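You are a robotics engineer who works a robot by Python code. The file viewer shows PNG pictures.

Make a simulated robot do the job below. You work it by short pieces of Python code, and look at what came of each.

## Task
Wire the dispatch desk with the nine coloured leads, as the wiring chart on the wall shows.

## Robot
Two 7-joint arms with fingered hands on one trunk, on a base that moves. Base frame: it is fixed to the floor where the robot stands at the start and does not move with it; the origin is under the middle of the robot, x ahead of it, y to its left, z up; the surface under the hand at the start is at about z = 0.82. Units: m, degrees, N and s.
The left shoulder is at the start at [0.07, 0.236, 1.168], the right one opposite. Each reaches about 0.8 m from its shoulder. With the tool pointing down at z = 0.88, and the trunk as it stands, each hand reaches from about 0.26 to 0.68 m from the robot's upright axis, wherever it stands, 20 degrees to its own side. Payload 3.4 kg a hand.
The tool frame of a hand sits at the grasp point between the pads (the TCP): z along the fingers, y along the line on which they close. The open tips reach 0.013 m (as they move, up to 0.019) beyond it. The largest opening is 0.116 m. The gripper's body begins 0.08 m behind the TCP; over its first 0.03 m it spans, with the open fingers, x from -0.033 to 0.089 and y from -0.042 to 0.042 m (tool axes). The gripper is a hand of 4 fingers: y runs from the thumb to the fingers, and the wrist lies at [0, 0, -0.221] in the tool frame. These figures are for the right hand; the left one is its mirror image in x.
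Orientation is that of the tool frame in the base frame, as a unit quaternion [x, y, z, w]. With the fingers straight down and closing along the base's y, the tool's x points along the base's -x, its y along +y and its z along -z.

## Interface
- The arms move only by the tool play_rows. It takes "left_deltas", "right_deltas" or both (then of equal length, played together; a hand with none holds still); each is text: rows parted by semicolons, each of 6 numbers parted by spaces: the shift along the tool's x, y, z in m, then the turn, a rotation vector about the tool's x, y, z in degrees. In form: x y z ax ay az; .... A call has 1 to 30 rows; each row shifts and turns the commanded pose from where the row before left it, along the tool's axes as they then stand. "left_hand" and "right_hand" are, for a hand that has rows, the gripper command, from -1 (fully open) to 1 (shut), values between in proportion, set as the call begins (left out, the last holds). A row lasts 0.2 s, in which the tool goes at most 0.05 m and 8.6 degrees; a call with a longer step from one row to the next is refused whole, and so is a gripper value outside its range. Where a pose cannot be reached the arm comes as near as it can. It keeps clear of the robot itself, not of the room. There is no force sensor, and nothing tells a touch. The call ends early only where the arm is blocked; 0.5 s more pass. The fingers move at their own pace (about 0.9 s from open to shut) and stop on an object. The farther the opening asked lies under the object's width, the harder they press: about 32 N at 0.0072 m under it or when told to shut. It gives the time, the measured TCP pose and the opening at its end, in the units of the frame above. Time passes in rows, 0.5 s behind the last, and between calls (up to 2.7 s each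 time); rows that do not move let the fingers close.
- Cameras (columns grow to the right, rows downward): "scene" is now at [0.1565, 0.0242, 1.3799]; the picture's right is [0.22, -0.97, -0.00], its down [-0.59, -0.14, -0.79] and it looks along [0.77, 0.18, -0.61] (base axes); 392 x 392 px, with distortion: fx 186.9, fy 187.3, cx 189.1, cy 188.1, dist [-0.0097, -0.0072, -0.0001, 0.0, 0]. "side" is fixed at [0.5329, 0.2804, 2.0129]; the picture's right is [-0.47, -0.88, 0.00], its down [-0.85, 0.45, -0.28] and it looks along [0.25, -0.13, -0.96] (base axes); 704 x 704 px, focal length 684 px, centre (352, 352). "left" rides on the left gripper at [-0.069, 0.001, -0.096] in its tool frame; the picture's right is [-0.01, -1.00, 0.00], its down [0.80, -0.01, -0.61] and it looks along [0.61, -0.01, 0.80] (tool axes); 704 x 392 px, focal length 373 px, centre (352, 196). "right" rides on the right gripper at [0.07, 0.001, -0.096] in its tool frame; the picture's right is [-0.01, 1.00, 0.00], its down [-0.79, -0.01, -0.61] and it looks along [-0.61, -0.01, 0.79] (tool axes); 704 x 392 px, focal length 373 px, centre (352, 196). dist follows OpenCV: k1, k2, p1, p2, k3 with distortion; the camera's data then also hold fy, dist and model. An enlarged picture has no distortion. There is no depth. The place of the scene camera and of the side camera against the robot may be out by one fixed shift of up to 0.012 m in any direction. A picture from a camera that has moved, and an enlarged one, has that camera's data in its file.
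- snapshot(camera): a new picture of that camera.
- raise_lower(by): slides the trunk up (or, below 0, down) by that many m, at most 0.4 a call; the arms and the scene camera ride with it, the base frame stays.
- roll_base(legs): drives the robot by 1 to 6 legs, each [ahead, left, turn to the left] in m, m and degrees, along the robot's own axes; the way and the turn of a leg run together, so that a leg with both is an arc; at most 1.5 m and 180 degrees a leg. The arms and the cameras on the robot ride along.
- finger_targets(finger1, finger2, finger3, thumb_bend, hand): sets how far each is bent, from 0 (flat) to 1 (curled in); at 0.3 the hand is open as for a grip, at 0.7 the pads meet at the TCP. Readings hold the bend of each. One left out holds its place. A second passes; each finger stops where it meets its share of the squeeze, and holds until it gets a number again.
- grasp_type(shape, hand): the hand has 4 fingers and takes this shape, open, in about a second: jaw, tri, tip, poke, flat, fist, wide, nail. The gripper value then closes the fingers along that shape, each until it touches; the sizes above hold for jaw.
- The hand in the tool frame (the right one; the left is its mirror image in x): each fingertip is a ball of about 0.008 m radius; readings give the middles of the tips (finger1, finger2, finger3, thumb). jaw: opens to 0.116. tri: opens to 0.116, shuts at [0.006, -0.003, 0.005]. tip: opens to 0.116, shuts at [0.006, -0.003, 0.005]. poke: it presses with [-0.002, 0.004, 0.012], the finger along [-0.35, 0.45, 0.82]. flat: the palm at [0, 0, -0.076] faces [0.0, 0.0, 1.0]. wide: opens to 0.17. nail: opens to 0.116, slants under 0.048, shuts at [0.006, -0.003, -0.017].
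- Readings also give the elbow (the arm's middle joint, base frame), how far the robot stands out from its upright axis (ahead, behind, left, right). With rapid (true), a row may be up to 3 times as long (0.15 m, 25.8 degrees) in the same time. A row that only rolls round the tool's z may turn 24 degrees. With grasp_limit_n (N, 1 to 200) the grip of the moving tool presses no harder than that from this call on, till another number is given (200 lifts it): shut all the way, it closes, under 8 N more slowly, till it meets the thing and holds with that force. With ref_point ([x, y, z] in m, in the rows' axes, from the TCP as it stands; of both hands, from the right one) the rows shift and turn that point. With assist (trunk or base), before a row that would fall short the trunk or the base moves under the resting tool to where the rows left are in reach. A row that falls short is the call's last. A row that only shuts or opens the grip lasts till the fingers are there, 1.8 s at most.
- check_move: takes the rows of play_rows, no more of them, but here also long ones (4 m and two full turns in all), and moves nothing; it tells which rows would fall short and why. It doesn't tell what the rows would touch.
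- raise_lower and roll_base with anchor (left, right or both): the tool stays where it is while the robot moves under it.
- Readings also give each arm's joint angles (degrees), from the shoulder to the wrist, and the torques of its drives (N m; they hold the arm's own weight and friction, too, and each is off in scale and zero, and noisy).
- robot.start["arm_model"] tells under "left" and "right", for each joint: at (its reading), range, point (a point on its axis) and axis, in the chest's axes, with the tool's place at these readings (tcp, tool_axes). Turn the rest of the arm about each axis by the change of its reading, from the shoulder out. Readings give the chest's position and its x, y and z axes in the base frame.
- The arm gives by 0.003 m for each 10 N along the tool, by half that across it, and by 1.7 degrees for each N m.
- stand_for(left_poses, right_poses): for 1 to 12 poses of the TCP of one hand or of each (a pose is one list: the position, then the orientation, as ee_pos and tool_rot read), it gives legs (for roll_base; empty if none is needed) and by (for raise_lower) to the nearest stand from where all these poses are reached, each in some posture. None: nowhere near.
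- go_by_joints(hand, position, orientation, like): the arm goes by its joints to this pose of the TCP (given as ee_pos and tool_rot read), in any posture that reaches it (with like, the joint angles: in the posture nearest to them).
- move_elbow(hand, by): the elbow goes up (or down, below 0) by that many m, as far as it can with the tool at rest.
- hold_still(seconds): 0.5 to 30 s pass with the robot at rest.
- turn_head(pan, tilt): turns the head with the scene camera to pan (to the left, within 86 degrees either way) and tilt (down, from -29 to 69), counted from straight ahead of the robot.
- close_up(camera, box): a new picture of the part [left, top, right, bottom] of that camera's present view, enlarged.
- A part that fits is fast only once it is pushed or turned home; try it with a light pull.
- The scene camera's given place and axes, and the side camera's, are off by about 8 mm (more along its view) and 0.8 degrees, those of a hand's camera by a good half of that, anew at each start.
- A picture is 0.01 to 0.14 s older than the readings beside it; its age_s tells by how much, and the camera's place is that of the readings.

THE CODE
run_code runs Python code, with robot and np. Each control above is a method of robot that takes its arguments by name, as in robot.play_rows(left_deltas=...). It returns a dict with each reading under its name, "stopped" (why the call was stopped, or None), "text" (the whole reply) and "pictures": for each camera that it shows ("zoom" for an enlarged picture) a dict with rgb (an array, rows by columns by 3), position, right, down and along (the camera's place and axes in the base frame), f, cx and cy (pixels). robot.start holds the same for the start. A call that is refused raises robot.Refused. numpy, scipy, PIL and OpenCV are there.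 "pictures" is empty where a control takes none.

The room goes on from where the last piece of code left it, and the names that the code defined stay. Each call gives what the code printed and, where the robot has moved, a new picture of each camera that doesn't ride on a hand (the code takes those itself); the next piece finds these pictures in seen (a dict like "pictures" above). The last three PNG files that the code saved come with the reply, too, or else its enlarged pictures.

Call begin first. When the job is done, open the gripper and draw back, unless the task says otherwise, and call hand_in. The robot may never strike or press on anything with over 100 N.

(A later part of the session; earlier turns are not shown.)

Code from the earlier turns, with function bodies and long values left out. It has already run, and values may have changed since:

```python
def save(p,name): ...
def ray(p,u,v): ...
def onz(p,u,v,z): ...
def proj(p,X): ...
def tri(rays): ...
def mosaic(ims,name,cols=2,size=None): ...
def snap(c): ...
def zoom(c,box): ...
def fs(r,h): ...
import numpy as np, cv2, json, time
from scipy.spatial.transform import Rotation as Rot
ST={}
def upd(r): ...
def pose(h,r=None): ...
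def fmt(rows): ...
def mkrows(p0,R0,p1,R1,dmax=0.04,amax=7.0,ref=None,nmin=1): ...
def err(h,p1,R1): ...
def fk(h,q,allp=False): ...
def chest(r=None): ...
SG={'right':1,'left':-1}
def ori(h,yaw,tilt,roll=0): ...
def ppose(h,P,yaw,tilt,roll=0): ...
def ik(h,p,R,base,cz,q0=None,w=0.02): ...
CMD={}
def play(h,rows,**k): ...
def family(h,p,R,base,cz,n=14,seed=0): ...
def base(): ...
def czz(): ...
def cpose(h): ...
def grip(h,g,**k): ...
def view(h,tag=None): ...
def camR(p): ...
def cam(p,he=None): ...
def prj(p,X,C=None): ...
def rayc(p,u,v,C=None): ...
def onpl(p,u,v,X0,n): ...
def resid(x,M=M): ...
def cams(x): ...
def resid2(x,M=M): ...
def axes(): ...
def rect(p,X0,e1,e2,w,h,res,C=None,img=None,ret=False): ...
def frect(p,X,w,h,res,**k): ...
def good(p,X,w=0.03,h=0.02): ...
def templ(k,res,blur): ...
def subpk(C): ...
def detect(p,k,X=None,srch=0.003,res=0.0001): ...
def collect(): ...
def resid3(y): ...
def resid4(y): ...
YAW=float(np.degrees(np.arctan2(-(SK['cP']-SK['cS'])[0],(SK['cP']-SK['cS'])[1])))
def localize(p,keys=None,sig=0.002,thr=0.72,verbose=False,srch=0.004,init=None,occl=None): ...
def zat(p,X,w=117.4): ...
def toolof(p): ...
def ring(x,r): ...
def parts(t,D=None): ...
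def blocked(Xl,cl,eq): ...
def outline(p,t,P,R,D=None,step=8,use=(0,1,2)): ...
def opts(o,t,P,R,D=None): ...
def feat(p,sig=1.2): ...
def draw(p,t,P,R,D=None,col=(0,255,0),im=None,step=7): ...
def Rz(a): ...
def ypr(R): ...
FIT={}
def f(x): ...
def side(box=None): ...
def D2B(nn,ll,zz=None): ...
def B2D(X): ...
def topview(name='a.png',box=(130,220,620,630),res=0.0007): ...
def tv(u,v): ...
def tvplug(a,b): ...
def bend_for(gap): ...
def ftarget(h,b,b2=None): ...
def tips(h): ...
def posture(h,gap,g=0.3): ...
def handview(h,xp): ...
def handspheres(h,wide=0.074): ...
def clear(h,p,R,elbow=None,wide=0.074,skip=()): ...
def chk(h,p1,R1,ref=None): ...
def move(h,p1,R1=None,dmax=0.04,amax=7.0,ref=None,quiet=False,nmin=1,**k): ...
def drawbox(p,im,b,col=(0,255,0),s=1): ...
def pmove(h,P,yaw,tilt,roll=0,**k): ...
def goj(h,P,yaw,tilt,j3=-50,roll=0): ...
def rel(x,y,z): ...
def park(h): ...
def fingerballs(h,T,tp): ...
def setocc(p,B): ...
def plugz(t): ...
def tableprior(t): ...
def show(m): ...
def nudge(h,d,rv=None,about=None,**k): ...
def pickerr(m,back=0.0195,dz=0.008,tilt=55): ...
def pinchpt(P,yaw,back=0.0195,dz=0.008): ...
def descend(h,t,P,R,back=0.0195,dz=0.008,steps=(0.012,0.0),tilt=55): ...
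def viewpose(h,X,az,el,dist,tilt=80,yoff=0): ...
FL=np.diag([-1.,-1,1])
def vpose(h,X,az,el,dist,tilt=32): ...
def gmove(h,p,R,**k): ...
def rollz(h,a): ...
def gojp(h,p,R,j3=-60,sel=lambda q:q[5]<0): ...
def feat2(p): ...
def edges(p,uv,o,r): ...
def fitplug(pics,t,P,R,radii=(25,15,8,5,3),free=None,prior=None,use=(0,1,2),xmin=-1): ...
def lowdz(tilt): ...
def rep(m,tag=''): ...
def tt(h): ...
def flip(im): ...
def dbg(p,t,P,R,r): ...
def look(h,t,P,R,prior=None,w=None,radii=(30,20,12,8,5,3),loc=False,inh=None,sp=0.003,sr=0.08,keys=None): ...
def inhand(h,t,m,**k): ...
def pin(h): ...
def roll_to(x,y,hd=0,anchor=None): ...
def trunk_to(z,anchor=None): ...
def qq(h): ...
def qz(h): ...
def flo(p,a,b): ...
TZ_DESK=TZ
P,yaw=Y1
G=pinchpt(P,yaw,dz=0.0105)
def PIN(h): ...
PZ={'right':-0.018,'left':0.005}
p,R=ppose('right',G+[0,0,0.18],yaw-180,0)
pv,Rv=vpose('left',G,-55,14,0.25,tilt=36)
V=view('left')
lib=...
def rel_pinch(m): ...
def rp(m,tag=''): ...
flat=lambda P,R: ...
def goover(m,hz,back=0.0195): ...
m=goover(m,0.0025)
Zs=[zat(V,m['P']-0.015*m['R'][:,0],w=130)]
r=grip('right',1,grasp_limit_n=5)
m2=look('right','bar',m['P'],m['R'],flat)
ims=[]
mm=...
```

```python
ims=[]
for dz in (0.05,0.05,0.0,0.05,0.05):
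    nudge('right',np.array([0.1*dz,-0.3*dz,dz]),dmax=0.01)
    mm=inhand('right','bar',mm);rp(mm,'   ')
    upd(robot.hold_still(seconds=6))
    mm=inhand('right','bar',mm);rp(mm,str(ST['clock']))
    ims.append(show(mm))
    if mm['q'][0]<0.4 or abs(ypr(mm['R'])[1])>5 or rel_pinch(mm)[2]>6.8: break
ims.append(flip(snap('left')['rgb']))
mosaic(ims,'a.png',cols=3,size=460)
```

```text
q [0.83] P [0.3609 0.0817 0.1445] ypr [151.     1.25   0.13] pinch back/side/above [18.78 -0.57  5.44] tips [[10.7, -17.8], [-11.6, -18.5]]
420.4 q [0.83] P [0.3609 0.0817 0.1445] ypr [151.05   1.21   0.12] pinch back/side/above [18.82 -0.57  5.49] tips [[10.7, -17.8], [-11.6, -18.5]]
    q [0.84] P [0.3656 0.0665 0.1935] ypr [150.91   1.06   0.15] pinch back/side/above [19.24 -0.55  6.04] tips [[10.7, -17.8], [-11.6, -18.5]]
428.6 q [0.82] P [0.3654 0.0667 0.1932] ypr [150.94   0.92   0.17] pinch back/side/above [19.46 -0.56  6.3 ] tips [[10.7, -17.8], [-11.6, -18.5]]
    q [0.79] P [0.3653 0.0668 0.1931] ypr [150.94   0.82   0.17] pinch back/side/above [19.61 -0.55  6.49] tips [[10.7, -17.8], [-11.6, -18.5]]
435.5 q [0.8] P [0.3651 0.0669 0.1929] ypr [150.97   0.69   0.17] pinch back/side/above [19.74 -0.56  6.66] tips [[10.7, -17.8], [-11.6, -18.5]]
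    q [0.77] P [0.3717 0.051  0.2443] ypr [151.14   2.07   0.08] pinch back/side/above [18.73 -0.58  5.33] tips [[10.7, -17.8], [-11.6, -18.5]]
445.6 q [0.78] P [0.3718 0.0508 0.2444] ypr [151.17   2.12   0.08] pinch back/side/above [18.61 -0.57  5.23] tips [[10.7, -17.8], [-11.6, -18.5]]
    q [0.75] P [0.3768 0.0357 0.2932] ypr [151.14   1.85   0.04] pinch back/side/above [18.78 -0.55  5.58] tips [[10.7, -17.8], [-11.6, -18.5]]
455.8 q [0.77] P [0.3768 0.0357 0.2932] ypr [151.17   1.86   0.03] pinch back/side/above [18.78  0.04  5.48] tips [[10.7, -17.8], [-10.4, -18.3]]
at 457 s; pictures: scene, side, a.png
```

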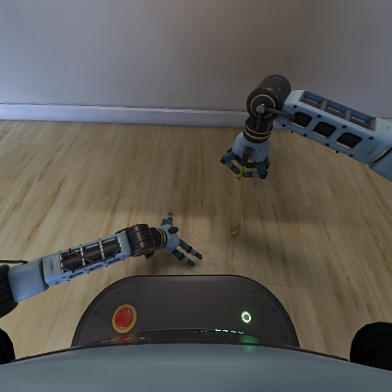

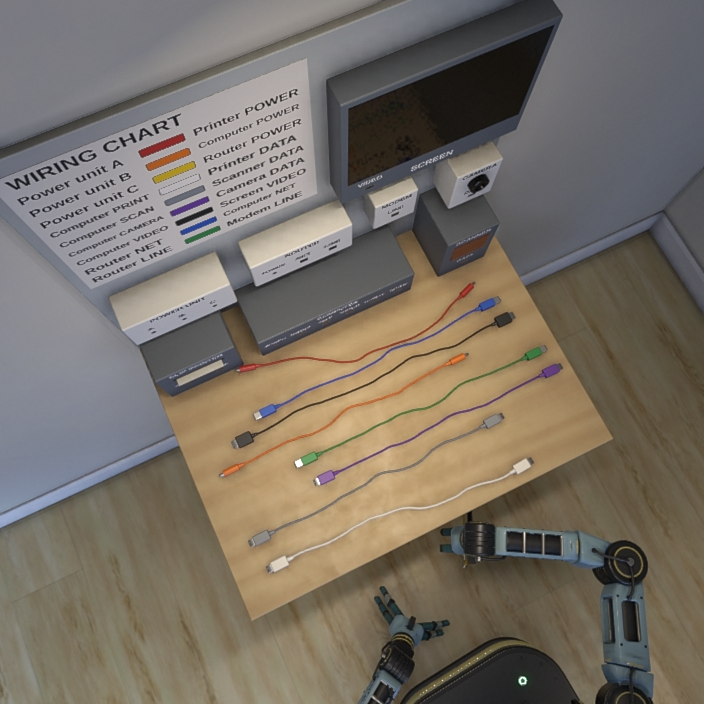

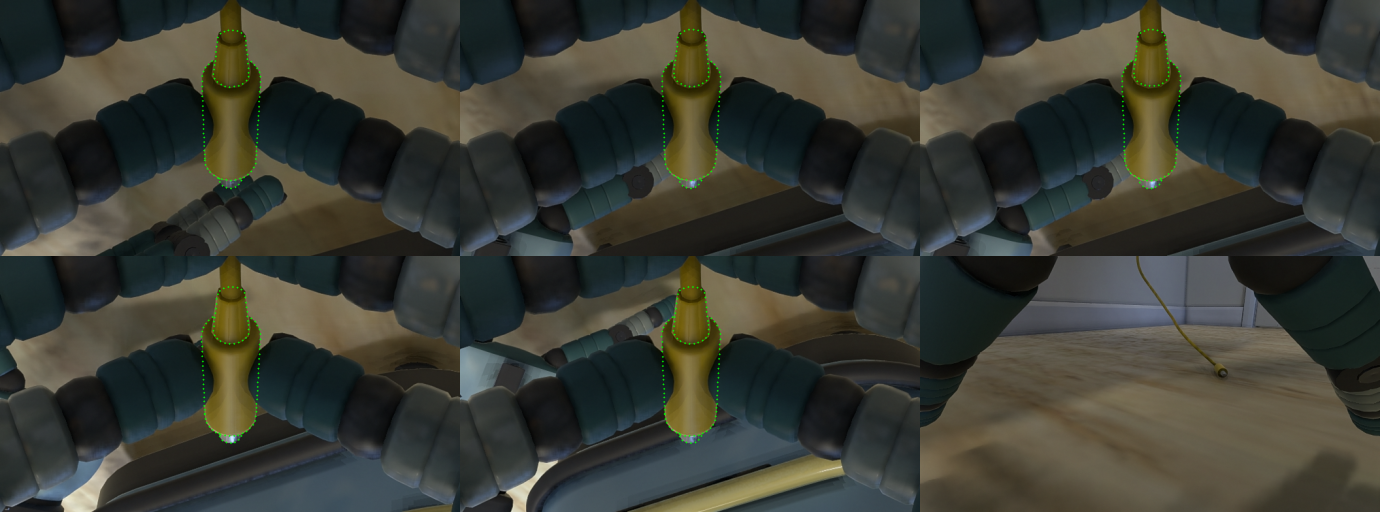

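```python
pv,Rv=pose('left');gmove('left',pv+[0,0.1,0.15],Rv)
pmove('right',(0.40,-0.10,0.24),10,0,dmax=0.02,amax=5)
roll_to(-0.08,-0.02,anchor='right')
pmove('right',(0.40,-0.26,0.15),60,0,dmax=0.02,amax=5)
mm=inhand('right','bar',mm);rp(mm)
roll_to(-0.08,-0.22,anchor='right')
pmove('right',(0.36,-0.47,0.06),88,0,dmax=0.02,amax=5)
mm=inhand('right','bar',mm);rp(mm)
save(zoom('scene',[100,140,330,300]),'a.png');save(side([400,400,704,704]),'b.png')
```

```text
left err mm [-2.1 -1.4  0.6] deg [0.1 0.  0. ] q [31, 66, -62, 132, 51, -48, -82] elbow [0.06 0.65 0.41]
right err mm [-0.9 -1.9  0.6] deg [-0.1 -0.1  0. ] q [73, 56, -82, 96, -100, 85, -59] elbow [ 0.17 -0.27  0.47]
base (-0.0855, -0.0175, 1.1) None
right err mm [2.  2.1 0. ] deg [ 0.   0.2 -0.1] q [68, 49, -90, 91, -106, 74, -104] elbow [ 0.18 -0.43  0.45]
 q [0.86] P [ 0.3906 -0.2777  0.1409] ypr [-120.78    1.38   -0.26] pinch back/side/above [20.22  0.03  7.5 ] tips [[10.7, -17.8], [-10.4, -18.3]]
base (-0.0749, -0.2169, 1.1) None
right err mm [ 1.1 -0.5 -0.5] deg [ 0.2 -0.2 -0.1] q [61, 49, -98, 92, -113, 61, -127] elbow [ 0.18 -0.63  0.42]
 q [0.87] P [ 0.3578 -0.4882  0.051 ] ypr [-92.88   2.07  -0.4 ] pinch back/side/above [20.54  0.06  8.07] tips [[10.7, -17.8], [-10.4, -18.3]]
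at 480 s; pictures: scene, side, a.png, b.png
```

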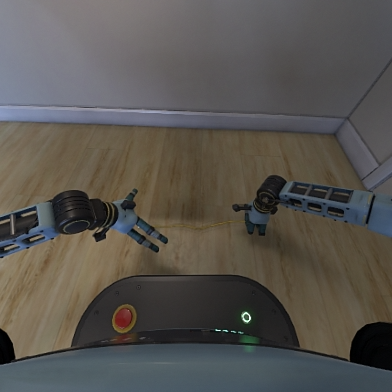

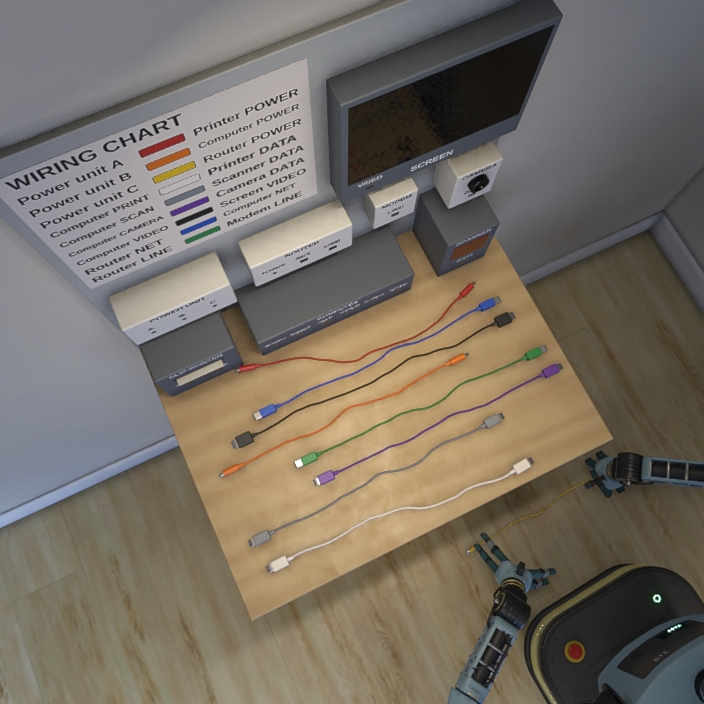

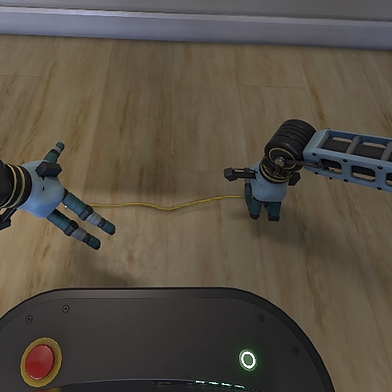

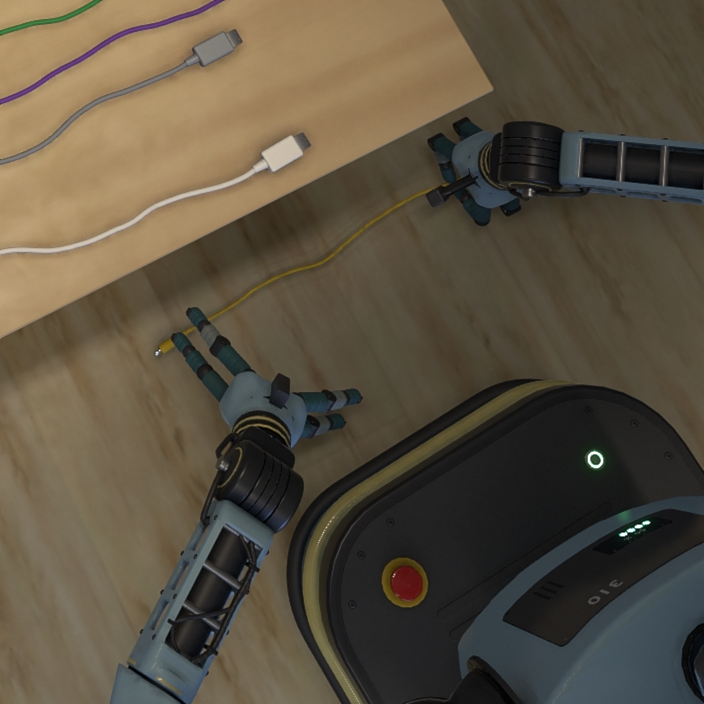

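```python
Sz=side([400,400,704,704]);P,yaw=flo(Sz,(161,349),(205,322));print(P,yaw)
L='left';PZ[L]=-0.018
upd(robot.grasp_type(shape='nail',hand=L));grip(L,0.6)
G=pinchpt(P,yaw,dz=0.0105)
for q,m_,el in family(L,*ppose(L,G,yaw-180,0),base(),czz(),n=8): print('   ',q.round(0),round(m_),el.round(2))
gojp(L,*ppose(L,G+[0,0,0.18],yaw-180,0),j3=-80,sel=lambda q:q[5]<0)
pmove(L,G+[0,0,0.035],yaw-180,0)
m=look(L,'bar',P-[0,0,0.001],Rz(yaw),lambda P,R:[(P[2]-0.005)/0.001,R[2,0]/0.01],radii=(50,40,30,20,12,8,5,3),w=260);rp(m)
mosaic([m['A'],show(m),show(mm)],'a.png')
```

```text
[ 0.3568 -0.0262  0.006 ] 91.62621620443134
    [  75.   22. -130.   78.  -97.   43. -115.] 17 [0.24 0.11 0.44]
    [  75.   22. -130.   78.   83.  -43.   65.] 17 [0.24 0.11 0.44]
    [  64.   28. -111.   78. -109.   54. -119.] 36 [0.21 0.13 0.4 ]
    [  64.   28. -111.   78.   71.  -54.   61.] 36 [0.21 0.13 0.4 ]
    [  52.   30.  -93.   78. -120.   63. -124.] 44 [0.19 0.14 0.37]
    [ 51.  30. -93.  78.  60. -63.  56.] 52 [0.19 0.14 0.37]
    [  39.   29.  -74.   78. -131.   71. -130.] 33 [0.16 0.13 0.33]
    [ 39.  29. -74.  78.  49. -71.  50.] 44 [0.16 0.13 0.33]
    [  27.   24.  -56.   78. -143.   78. -138.] 21 [0.12 0.11 0.3 ]
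    [ 27.  24. -56.  78.  37. -78.  42.] 37 [0.12 0.11 0.3 ]
    [  17.   15.  -37.   78. -158.   84. -148.] 6 [0.09 0.08 0.27]
    [ 17.  15. -37.  78.  22. -84.  32.] 31 [0.09 0.08 0.27]
    [ 10.   2. -19.  78.   5. -87.  18.] 25 [0.07 0.02 0.26]
    [  8. -14.   0.  78. -14. -86.   4.] 9 [ 0.06 -0.05  0.26]
left goj None [65, 42, -83, 105, 70, -85, 63] [ 0.2 -0.7  1.2] [0.19 0.19 0.43]
left err mm [0.3 0.2 1.3] deg [-0.3 -0.   0.2] q [54, 33, -90, 85, 60, -68, 58] elbow [0.18 0.15 0.38]
 q [0.87] P [ 0.3551 -0.0221  0.004 ] ypr [95.13  0.12  0.01] pinch back/side/above [23.02  0.55 40.11] tips [[20.2, -17.3], [-19.9, -17.1]]
at 487 s; pictures: scene, side, a.png
```

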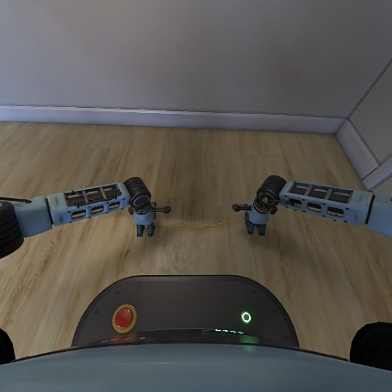

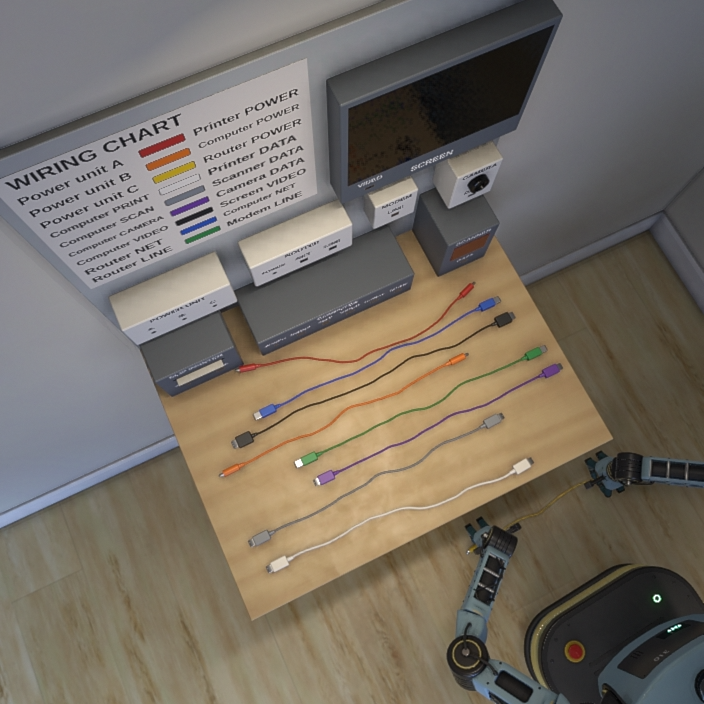

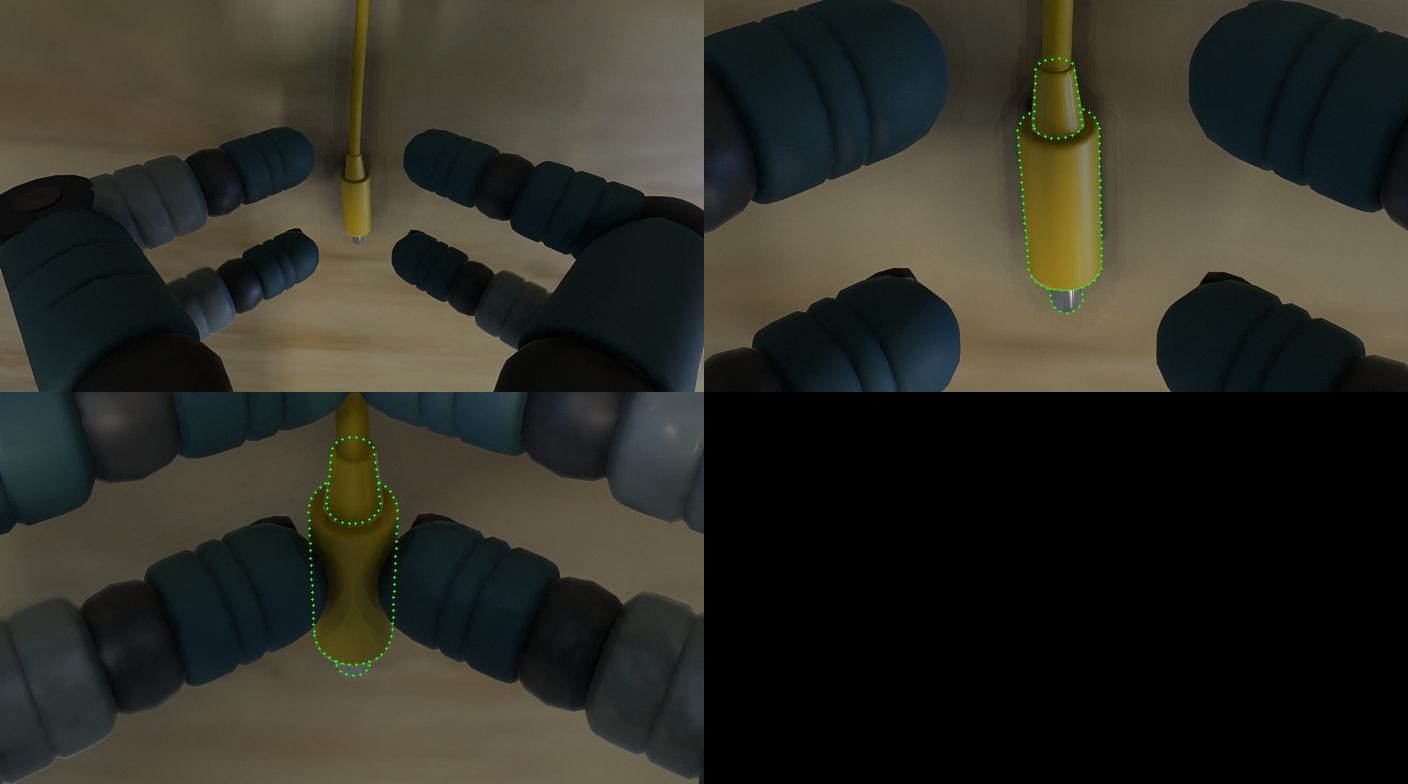

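```python
fprior=lambda P,R:[(P[2]-0.0048)/0.0006,R[2,0]/0.01]
def goover(h,m,hz,back=0.0195):
    p,R=m['T'];yw=ypr(m['R'])[0];G=m['P']-back*Rz(yw)[:,0]+[0,0,hz]
    nudge(h,G-(p+R@PIN(h)),Rot.from_matrix(ori(h,yw-180,0)@R.T).as_rotvec(),dmax=0.008)
    return look(h,'bar',m['P'],m['R'],fprior)
def nailpick(h,m,steps=(0.016,0.007,0.002)):
    for hz in steps: m=goover(h,m,hz);rp(m)
    grip(h,1,grasp_limit_n=5)
    m=look(h,'bar',m['P'],m['R'],fprior);rp(m);return m
mL=nailpick(L,m)
old=mm
# right: give slack, set down, regrasp
nudge('right',np.array([0,0.015,0.0125-pin('right')[2]]),dmax=0.01);grip('right',0.6)
mR=inhand('right','bar',mm);mR=look('right','bar',mR['P'],mR['R'],fprior);rp(mR)
mR=nailpick('right',mR,steps=(0.008,0.002))
mosaic([show(mL),show(mR),old['Z'],mR['Z']],'a.png')
```

```text
q [0.83] P [ 0.3557 -0.0239  0.0045] ypr [95.39  0.23  0.01] pinch back/side/above [20.05  0.02 14.68] tips [[20.2, -17.3], [-19.9, -17.1]]
 q [0.83] P [ 0.3552 -0.024   0.0056] ypr [95.39 -0.29  0.  ] pinch back/side/above [20.05  0.08  6.02] tips [[20.2, -17.3], [-19.9, -17.1]]
 q [0.85] P [ 0.3552 -0.0234  0.0051] ypr [95.24 -0.22  0.  ] pinch back/side/above [19.21  0.4   4.17] tips [[20.2, -17.3], [-19.9, -17.1]]
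 q [0.81] P [ 0.3544 -0.0249  0.0056] ypr [97.73  0.04 -0.  ] pinch back/side/above [18.73 -0.4   3.5 ] tips [[10.7, -17.4], [-12.2, -18.1]]
 q [0.86] P [ 0.3651 -0.4809  0.0044] ypr [-80.67  -0.22  -0.14] pinch back/side/above [26.48 -0.71  6.23] tips [[19.4, -17.8], [-20.4, -17.6]]
 q [0.86] P [ 0.3657 -0.4803  0.0048] ypr [-80.58  -0.01  -0.14] pinch back/side/above [20.06 -2.01  7.14] tips [[19.4, -17.8], [-20.4, -17.6]]
 q [0.87] P [ 0.3686 -0.4823  0.0041] ypr [-77.92  -0.09  -0.13] pinch back/side/above [21.19 -0.03  5.1 ] tips [[19.4, -17.8], [-19.5, -18.6]]
 q [0.76] P [ 0.3683 -0.4815  0.0039] ypr [-81.62  -0.04  -0.13] pinch back/side/above [21.11 -0.04  4.32] tips [[12.6, -18.4], [-11.2, -18.3]]
at 509 s; pictures: scene, side, a.png
```

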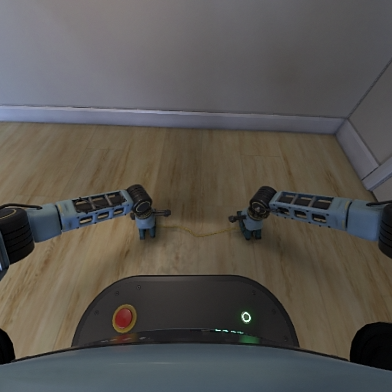

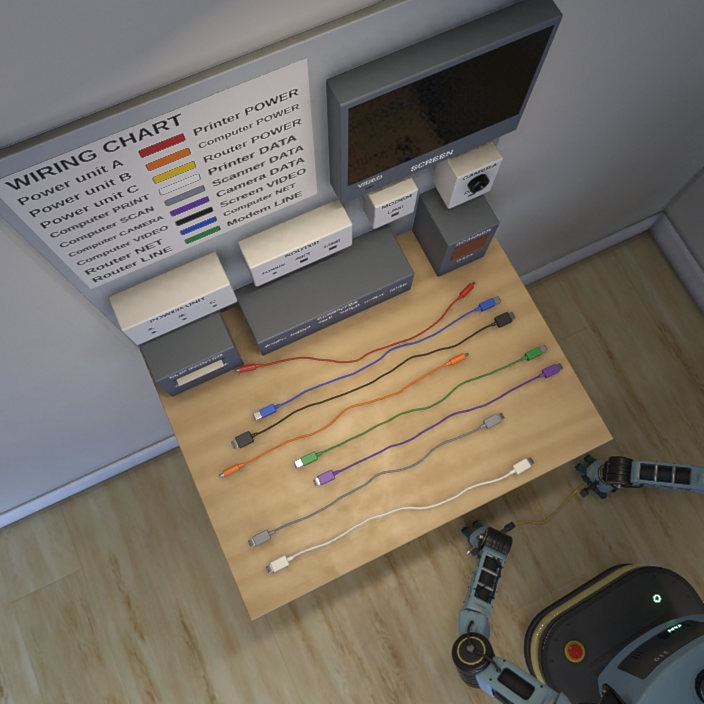

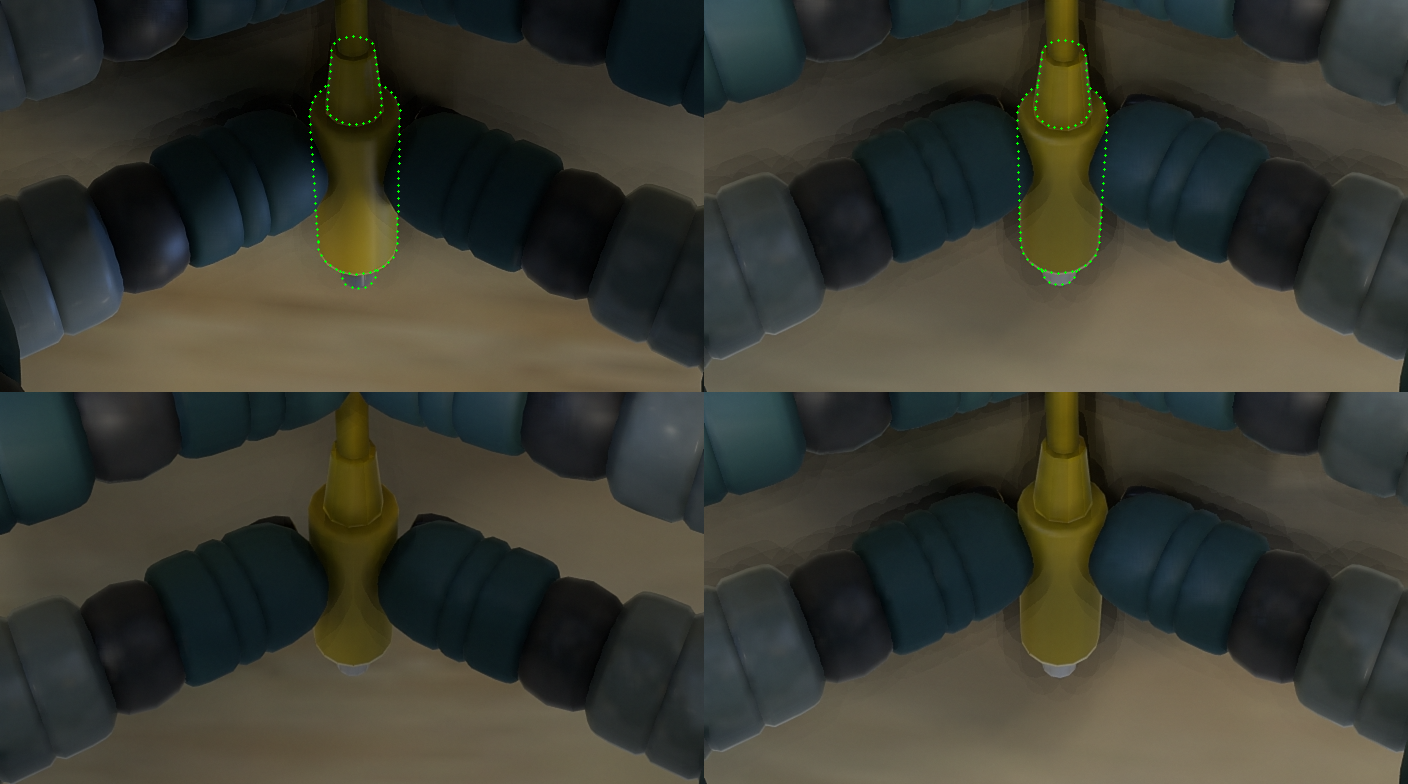

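```python
lib=r'''
def move2(T,dmax=0.02,amax=5):
    for h in T:
        if h not in CMD: CMD[h]=pose(h)
    n=max(len(mkrows(*CMD[h],*T[h],dmax,amax,PIN(h))) for h in T)
    rows={h:mkrows(*CMD[h],*T[h],1,180,PIN(h),nmin=n) for h in T}
    for i in range(0,n,30):
        r=upd(robot.play_rows(**{h+'_deltas':fmt(rows[h][i:i+30]) for h in T}))
    for h in T:
        CMD[h]=T[h];e=err(h,*T[h]);print(h,(e[0]*1000).round(1),e[1].round(1),qq(h))
        if np.linalg.norm(e[0])>0.009: CMD.clear();raise RuntimeError('move2 '+r['text'][-400:])
'''
open('lib23.py','w').write(lib); exec(lib)
Rr='right'
move2({h:(cpose(h)[0]+[0,0,0.016],cpose(h)[1]) for h in (L,Rr)},dmax=0.006)
move2({L:ppose(L,(0.36,-0.055,0.10),-90,0),Rr:ppose(Rr,(0.36,-0.45,0.10),90,0)},dmax=0.012)
mL2=inhand(L,'bar',mL);mR2=inhand(Rr,'bar',mR);rp(mL2);rp(mR2)
mosaic([show(mL2),show(mR2)],'a.png')
if min(mL2['q'][0],mR2['q'][0])>0.55:
    roll_to(-0.2,-0.05)
    trunk_to(0.9)
    mL2=inhand(L,'bar',mL);mR2=inhand(Rr,'bar',mR);rp(mL2);rp(mR2)
    trunk_to(1.25);trunk_to(1.40)
    mL2=inhand(L,'bar',mL);mR2=inhand(Rr,'bar',mR);rp(mL2);rp(mR2)
    mosaic([show(mL2),show(mR2)],'a.png')
```

```text
left [-0.8 -0.7 -0.9] [-0.1  0.1 -0. ] [51, 32, -90, 80, 58, -66, 60]
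right [0.3 1.3 0.4] [ 0.1  0.1 -0. ] [58, 45, -101, 85, -114, 56, -138]
left [-0.7  0.2 -0.7] [-0.2 -0.  -0.2] [58, 36, -88, 93, 62, -75, 60]
right [0.6 0.2 2.3] [-0.2  0.1 -0.2] [64, 50, -97, 98, -112, 66, -126]
 q [0.81] P [ 0.3597 -0.0358  0.093 ] ypr [91.87  1.77  0.35] pinch back/side/above [20.02 -0.53  5.62] tips [[10.7, -17.4], [-12.2, -18.1]]
 q [0.85] P [ 0.3618 -0.4731  0.0908] ypr [-90.78   0.75  -0.32] pinch back/side/above [23.19 -0.09  6.82] tips [[12.6, -18.4], [-11.2, -18.3]]
base (-0.2023, -0.0505, 1.4) None
 q [0.81] P [0.2329 0.1332 0.4707] ypr [91.87  2.85  0.34] pinch back/side/above [19.81  0.36  5.67] tips [[10.7, -17.4], [-10.4, -18.4]]
 q [0.83] P [ 0.2351 -0.3038  0.4687] ypr [-90.68   0.46  -0.39] pinch back/side/above [23.65 -0.07  7.36] tips [[12.6, -18.4], [-11.2, -18.3]]
 q [0.87] P [0.233  0.1314 0.9713] ypr [92.12  3.16  0.36] pinch back/side/above [19.72  0.39  5.64] tips [[10.7, -17.4], [-10.4, -18.4]]
 q [0.79] P [ 0.2357 -0.3028  0.9676] ypr [-90.67   1.17  -0.42] pinch back/side/above [23.27 -0.09  6.91] tips [[12.6, -18.4], [-11.2, -18.3]]
at 536 s; pictures: scene, side, a.png
```

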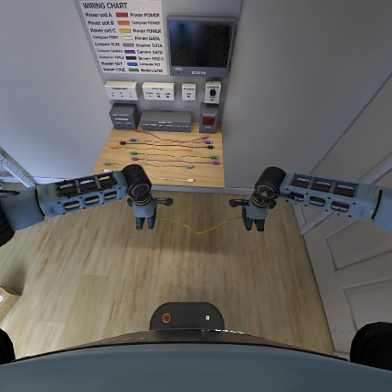

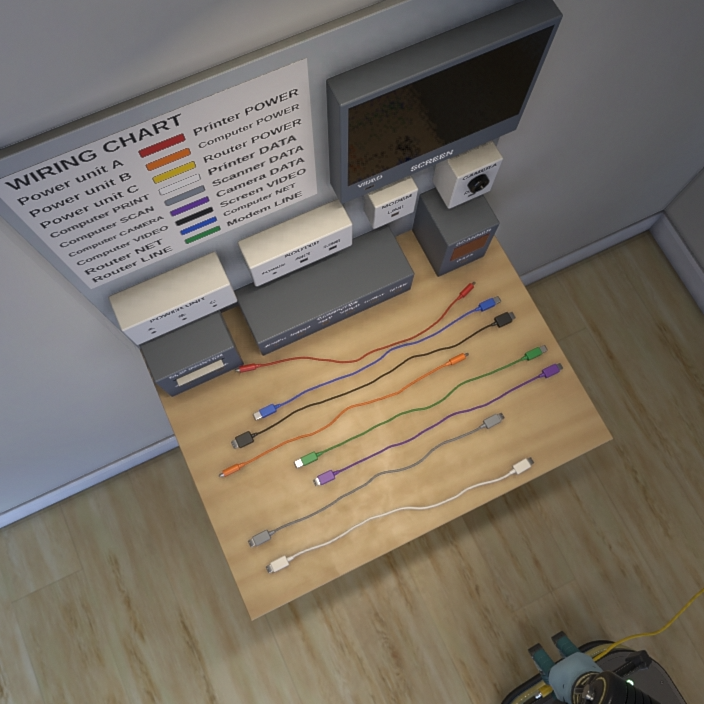

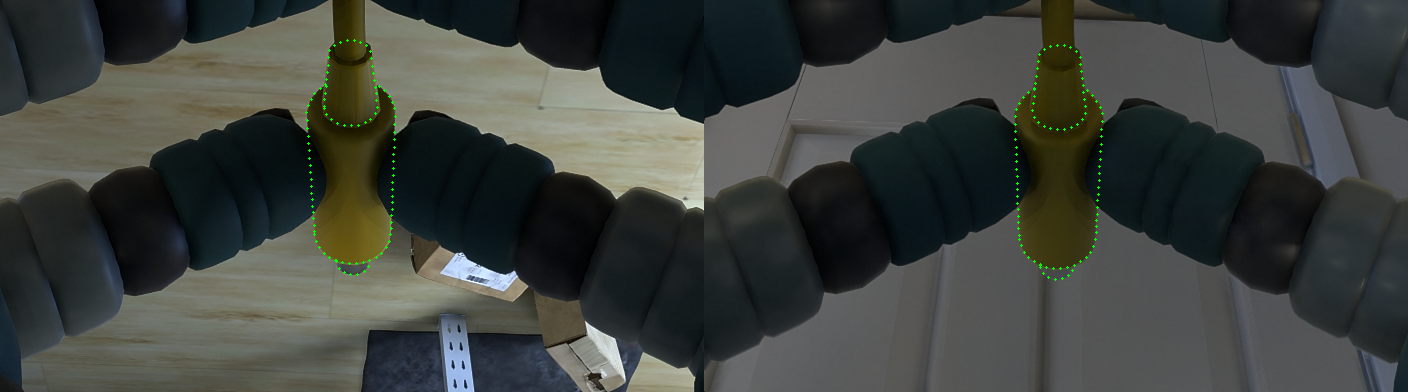

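```python
TZ=TZ_DESK
roll_to(0.13,0.085)
trunk_to(1.33)
def both(hz,sep): return {L:ppose(L,D2B(0.566,0.095+sep/2,TZ+hz),-90+YAW,0),Rr:ppose(Rr,D2B(0.558,0.095-sep/2,TZ+hz),90+YAW,0)}
move2(both(0.075,0.405))
move2(both(0.04,0.42),dmax=0.01)
topview(box=(150,220,660,660))
```

```text
base (0.1279, 0.0858, 1.2) None
left [-1.6 -0.7  1.3] [-0.2 -0.1 -0.1] [57, 37, -88, 89, 63, -73, 52]
right [ 0.3  2.1 -0.3] [-0.2 -0.1 -0.1] [62, 49, -98, 100, -114, 66, -120]
left [-0.   0.5  1.8] [-0.3 -0.2 -0.2] [54, 35, -89, 83, 61, -68, 50]
right [0.7 2.  0.8] [ 0.2  0.2 -0.1] [59, 47, -99, 94, -116, 61, -121]
at 544 s; pictures: scene, side, a.png
```

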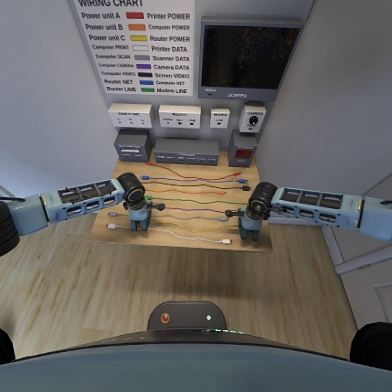

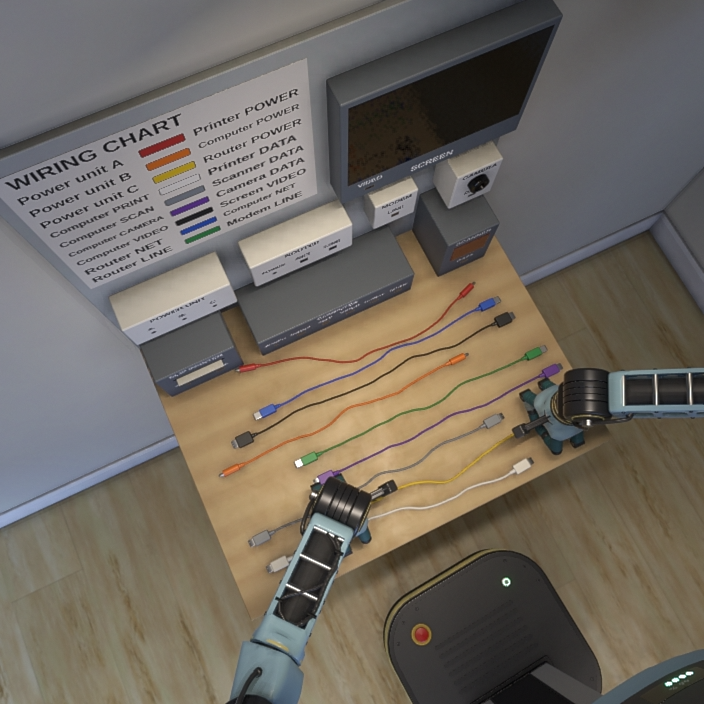

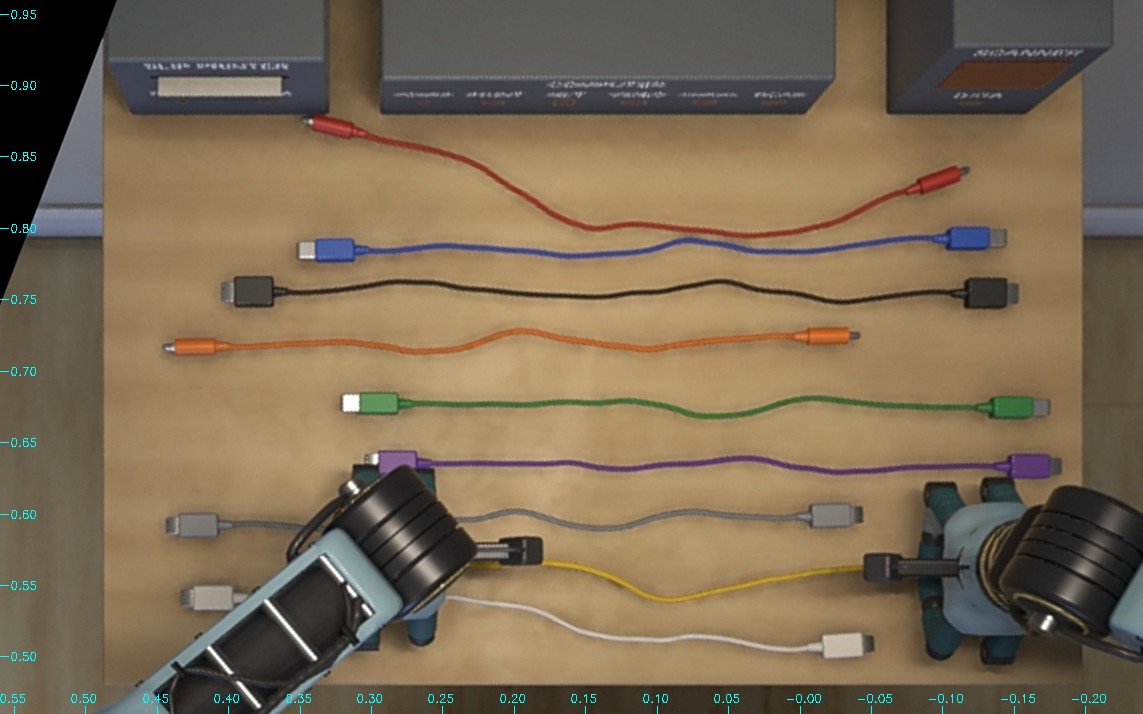

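```python
move2(both(0.02,0.427),dmax=0.008)
move2(both(0.0118,0.428),dmax=0.004)
r=upd(robot.play_rows(left_deltas='0 0 0 0 0 0;0 0 0 0 0 0',right_deltas='0 0 0 0 0 0;0 0 0 0 0 0',left_hand=0.66,right_hand=0.66,grasp_limit_n=200))
print(tips(L),tips(Rr))
move2(both(0.04,0.428),dmax=0.008)
move2(both(0.2,0.50),dmax=0.03)
roll_to(0.0,0.1)
topview(box=(150,220,660,660))
```

```text
left [0.4 1.1 0.8] [-0.2 -0.1 -0.1] [52, 33, -89, 79, 61, -66, 48]
right [-0.7  2.1 -0.4] [ 0.3  0.3 -0.1] [57, 46, -100, 90, -117, 59, -122]
left [-0.6 -0.1 -0.3] [-0.3 -0.2 -0.2] [52, 33, -89, 77, 60, -65, 48]
right [ 0.7  2.1 -0.6] [ 0.3  0.3 -0.1] [56, 45, -100, 89, -117, 58, -122]
[[-0.0191  0.0174 -0.0162]
 [ 0.0197  0.0177 -0.0171]
 [ 0.0194 -0.0184 -0.0159]
 [-0.0189 -0.0179 -0.017 ]] [[ 0.0192  0.0177 -0.0184]
 [-0.0191  0.0177 -0.0167]
 [-0.0188 -0.0185 -0.0176]
 [ 0.0176 -0.0181 -0.0182]]
left [ 0.2 -0.2  2. ] [-0.3 -0.2 -0.2] [53, 35, -88, 83, 61, -68, 49]
right [-0.1  1.3  1.4] [ 0.2  0.3 -0.1] [59, 48, -99, 94, -116, 61, -121]
left [-0.   1.2 -0.9] [-0.1  0.1 -0.1] [67, 51, -81, 105, 73, -85, 50]
right [-2.   2.3 -0.8] [ 0.2  0.2 -0.1] [73, 65, -90, 115, -104, 79, -125]
base (0.0037, 0.1026, 1.1) None
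at 556 s; pictures: scene, side, a.png
```

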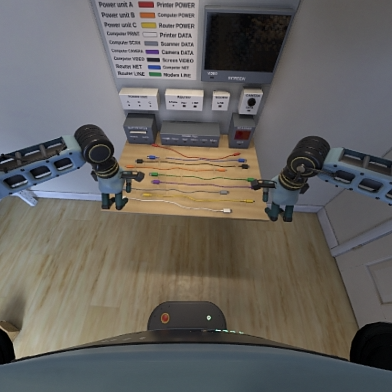

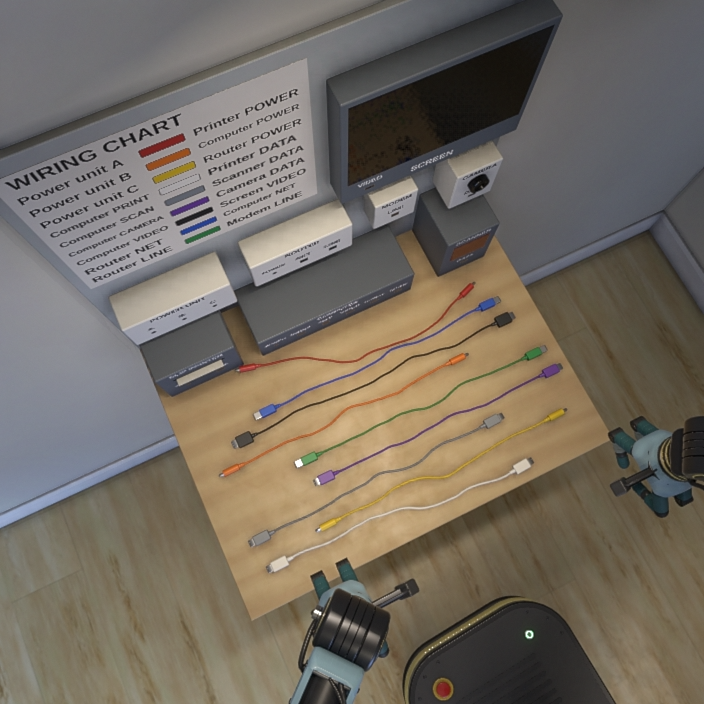

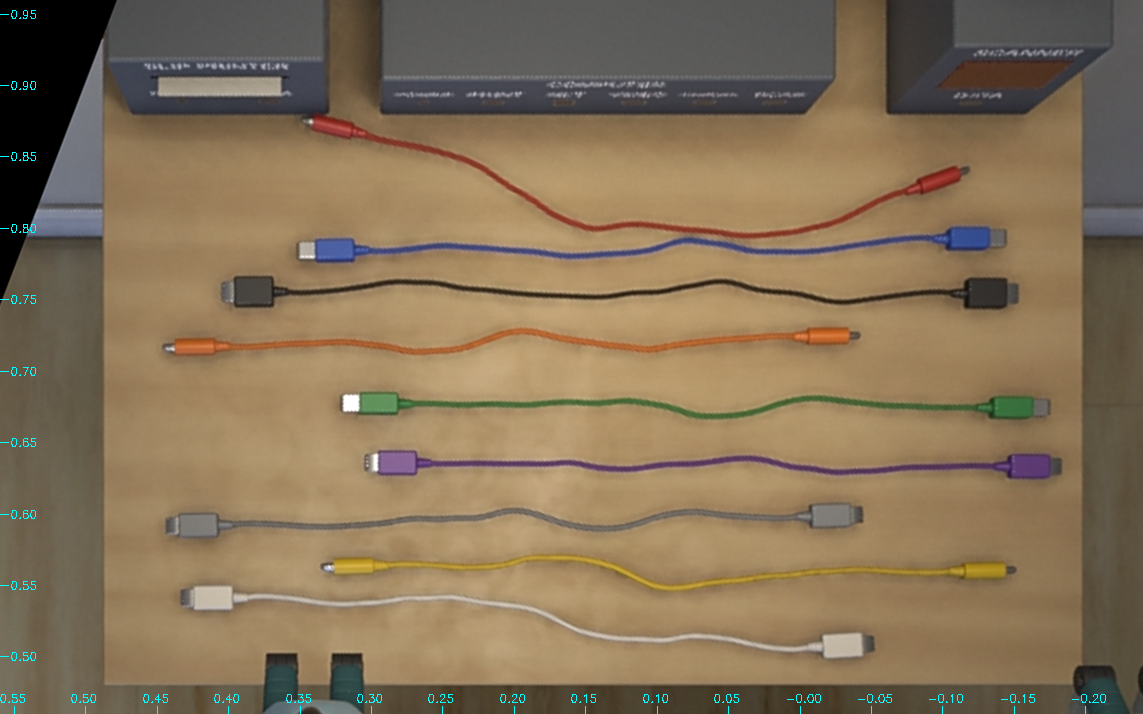

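```python
PZ={'right':0.005,'left':0.005}
P,yaw=FIT['redR'][0],-74.6
for yw in (-74.6,-68,-62):
  for tl in (55,64):
    print(yw,tl,clear(L,*ppose(L,pinchpt(P,yaw,dz=0.009),yw,tl),wide=0.056,skip=['table']))
upd(robot.grasp_type(shape='jaw',hand=L));grip(L,0.64);upd(robot.grasp_type(shape='wide',hand=Rr))
roll_to(-0.05,-0.05)
goj(L,rel(0.45,0.05,1.12),-60,60,j3=-62)
gojp(Rr,rel(0.42,-0.36,1.10),ori(Rr,45,32)@FL,j3=-55)
trunk_to(1.19)
print(pin(L),pose(Rr)[0],tips(L))
```

```text
-74.6 55 [(-4.3, 'scanner', 13), (21.8, 'computer', 11), (90.1, 'camera', 16)]
-74.6 64 [(-1.7, 'scanner', 13), (22.5, 'computer', 11), (103.0, 'camera', 16)]
-68 55 [(-1.3, 'scanner', 13), (24.9, 'computer', 10), (93.3, 'camera', 16)]
-68 64 [(3.3, 'scanner', 13), (23.2, 'computer', 10), (107.6, 'camera', 16)]
-62 55 [(2.1, 'scanner', 13), (25.6, 'computer', 10), (96.1, 'camera', 16)]
-62 64 [(8.4, 'scanner', 13), (24.8, 'computer', 10), (111.5, 'camera', 16)]
base (-0.054, -0.0536, 1.6) None
left goj None [43, 63, -57, 130, 69, -35, 89] [-1.4  0.6  0.1] [0.12 0.42 1.23]
right goj None [43, 105, -57, 122, 111, -45, -124] [-1.6 -0.8  0.4] [ 0.01 -0.56  1.38]
[0.3946 0.0092 0.9842] [ 0.3756 -0.4018  0.963 ] [[-0.0198  0.018   0.0056]
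 [ 0.019   0.0185  0.0049]
 [ 0.0185 -0.0183  0.0051]
 [-0.019  -0.0183  0.0055]]
at 570 s; pictures: scene, side
```

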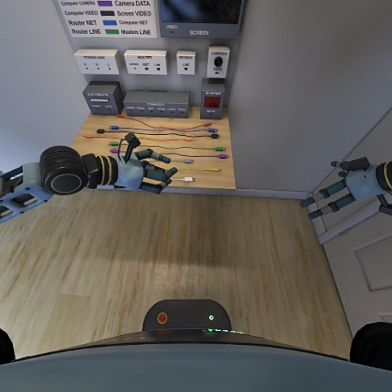

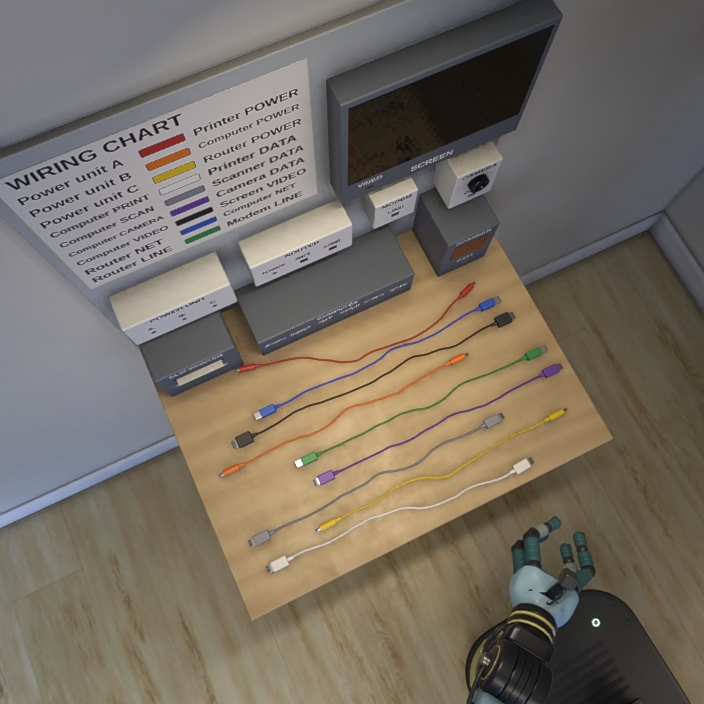

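```python
lib=r'''
def pickerr(m,back=0.0195,dz=0.008,tilt=55,yoff=0):
    h=m['h'];p,R=m['T'];yaw=np.degrees(np.arctan2(m['R'][1,0],m['R'][0,0]))
    G=pinchpt(m['P'],yaw,back);G[2]=m['P'][2]-plugz(m['t'])+TZ+dz
    tp=np.array(m['A']['tips']);pin=PIN(h)+np.array([0,(tp[1,1]+tp[2,1])/2,0])
    return G-(p+R@pin),Rot.from_matrix(ori(h,yaw+yoff,tilt)@R.T).as_rotvec()
def descend(h,t,P,R,back=0.0195,tilt=64,steps=(0.012,0.003,0.0003),yoff=0,first=(45,30,20,12,8,5,3)):
    dz=lowdz(tilt);m=look(h,t,P,R,tableprior(t),radii=first,w=200);rp(m);ms=[m]
    for s in steps:
        if m['q'][0]<0.45: print('POOR FIT');break
        d,rv=pickerr(m,back,dz,tilt,yoff)
        nudge(h,d+[0,0,s],rv,dmax=0.008)
        m=look(h,t,m['P'],m['R'],tableprior(t),radii=(20,12,8,5,3));rp(m);ms.append(m)
    d,rv=pickerr(m,back,dz,tilt,yoff);print('  pick err',(d*1000).round(1),np.degrees(rv).round(1))
    return ms
'''
open('lib24.py','w').write(lib); exec(lib)
upd(robot.finger_targets(finger1=0.70,thumb_bend=0.58,hand=L))
roll_to(0.29,-0.05)
G=pinchpt(P,yaw,dz=0.009)
pmove(L,G+[-0.015,0,0.14],-65,64);print(clear(L,*pose(L),ST['left_elbow'],wide=0.056))
pmove(L,G+[-0.003,0,0.035],-65,64,dmax=0.02);print(clear(L,*pose(L),ST['left_elbow'],wide=0.056))
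ms=descend(L,'bar',P,Rz(yaw),yoff=9,steps=(0.012,0.003))
mosaic([show(x) for x in ms]+[ms[-1]['A']],'a.png')
```

```text
base (0.2944, -0.0575, -1.1) None
left err mm [ 1.3 -2.7  1.9] deg [-0.3 -0.2  0.1] q [48, 33, -61, 106, 62, -37, 85] elbow [0.56 0.31 1.04]
[(40.9, 'scanner', 9), (68.4, 'lens', 12), (73.3, 'camera', 13)]
left err mm [ 1.1 -0.8  0.1] deg [-0.3  0.   0. ] q [43, 30, -69, 92, 70, -24, 68] elbow [0.55 0.29 1.02]
[(9.7, 'scanner', 13), (26.2, 'computer', 10), (35.9, 'table', 0)]
 q [0.87] P [ 0.8335 -0.1477  0.8235] ypr [-72.83  -0.17  -0.04] pinch back/side/above [22.42 -2.12 38.42] tips [[18.5, 4.9], [-18.3, 5.1]]
 q [0.88] P [ 0.8322 -0.147   0.8231] ypr [-73.12  -0.12  -0.05] pinch back/side/above [19.18  0.63 14.32] tips [[18.5, 4.9], [-18.3, 5.1]]
 q [0.88] P [ 0.8326 -0.1477  0.8235] ypr [-73.14  -0.18  -0.06] pinch back/side/above [19.48 -0.3   5.94] tips [[18.5, 4.9], [-18.3, 5.1]]
  pick err [ 0.3  0.1 -2.8] [ 0.1  0.1 -0.3]
at 581 s; pictures: scene, side, a.png
```

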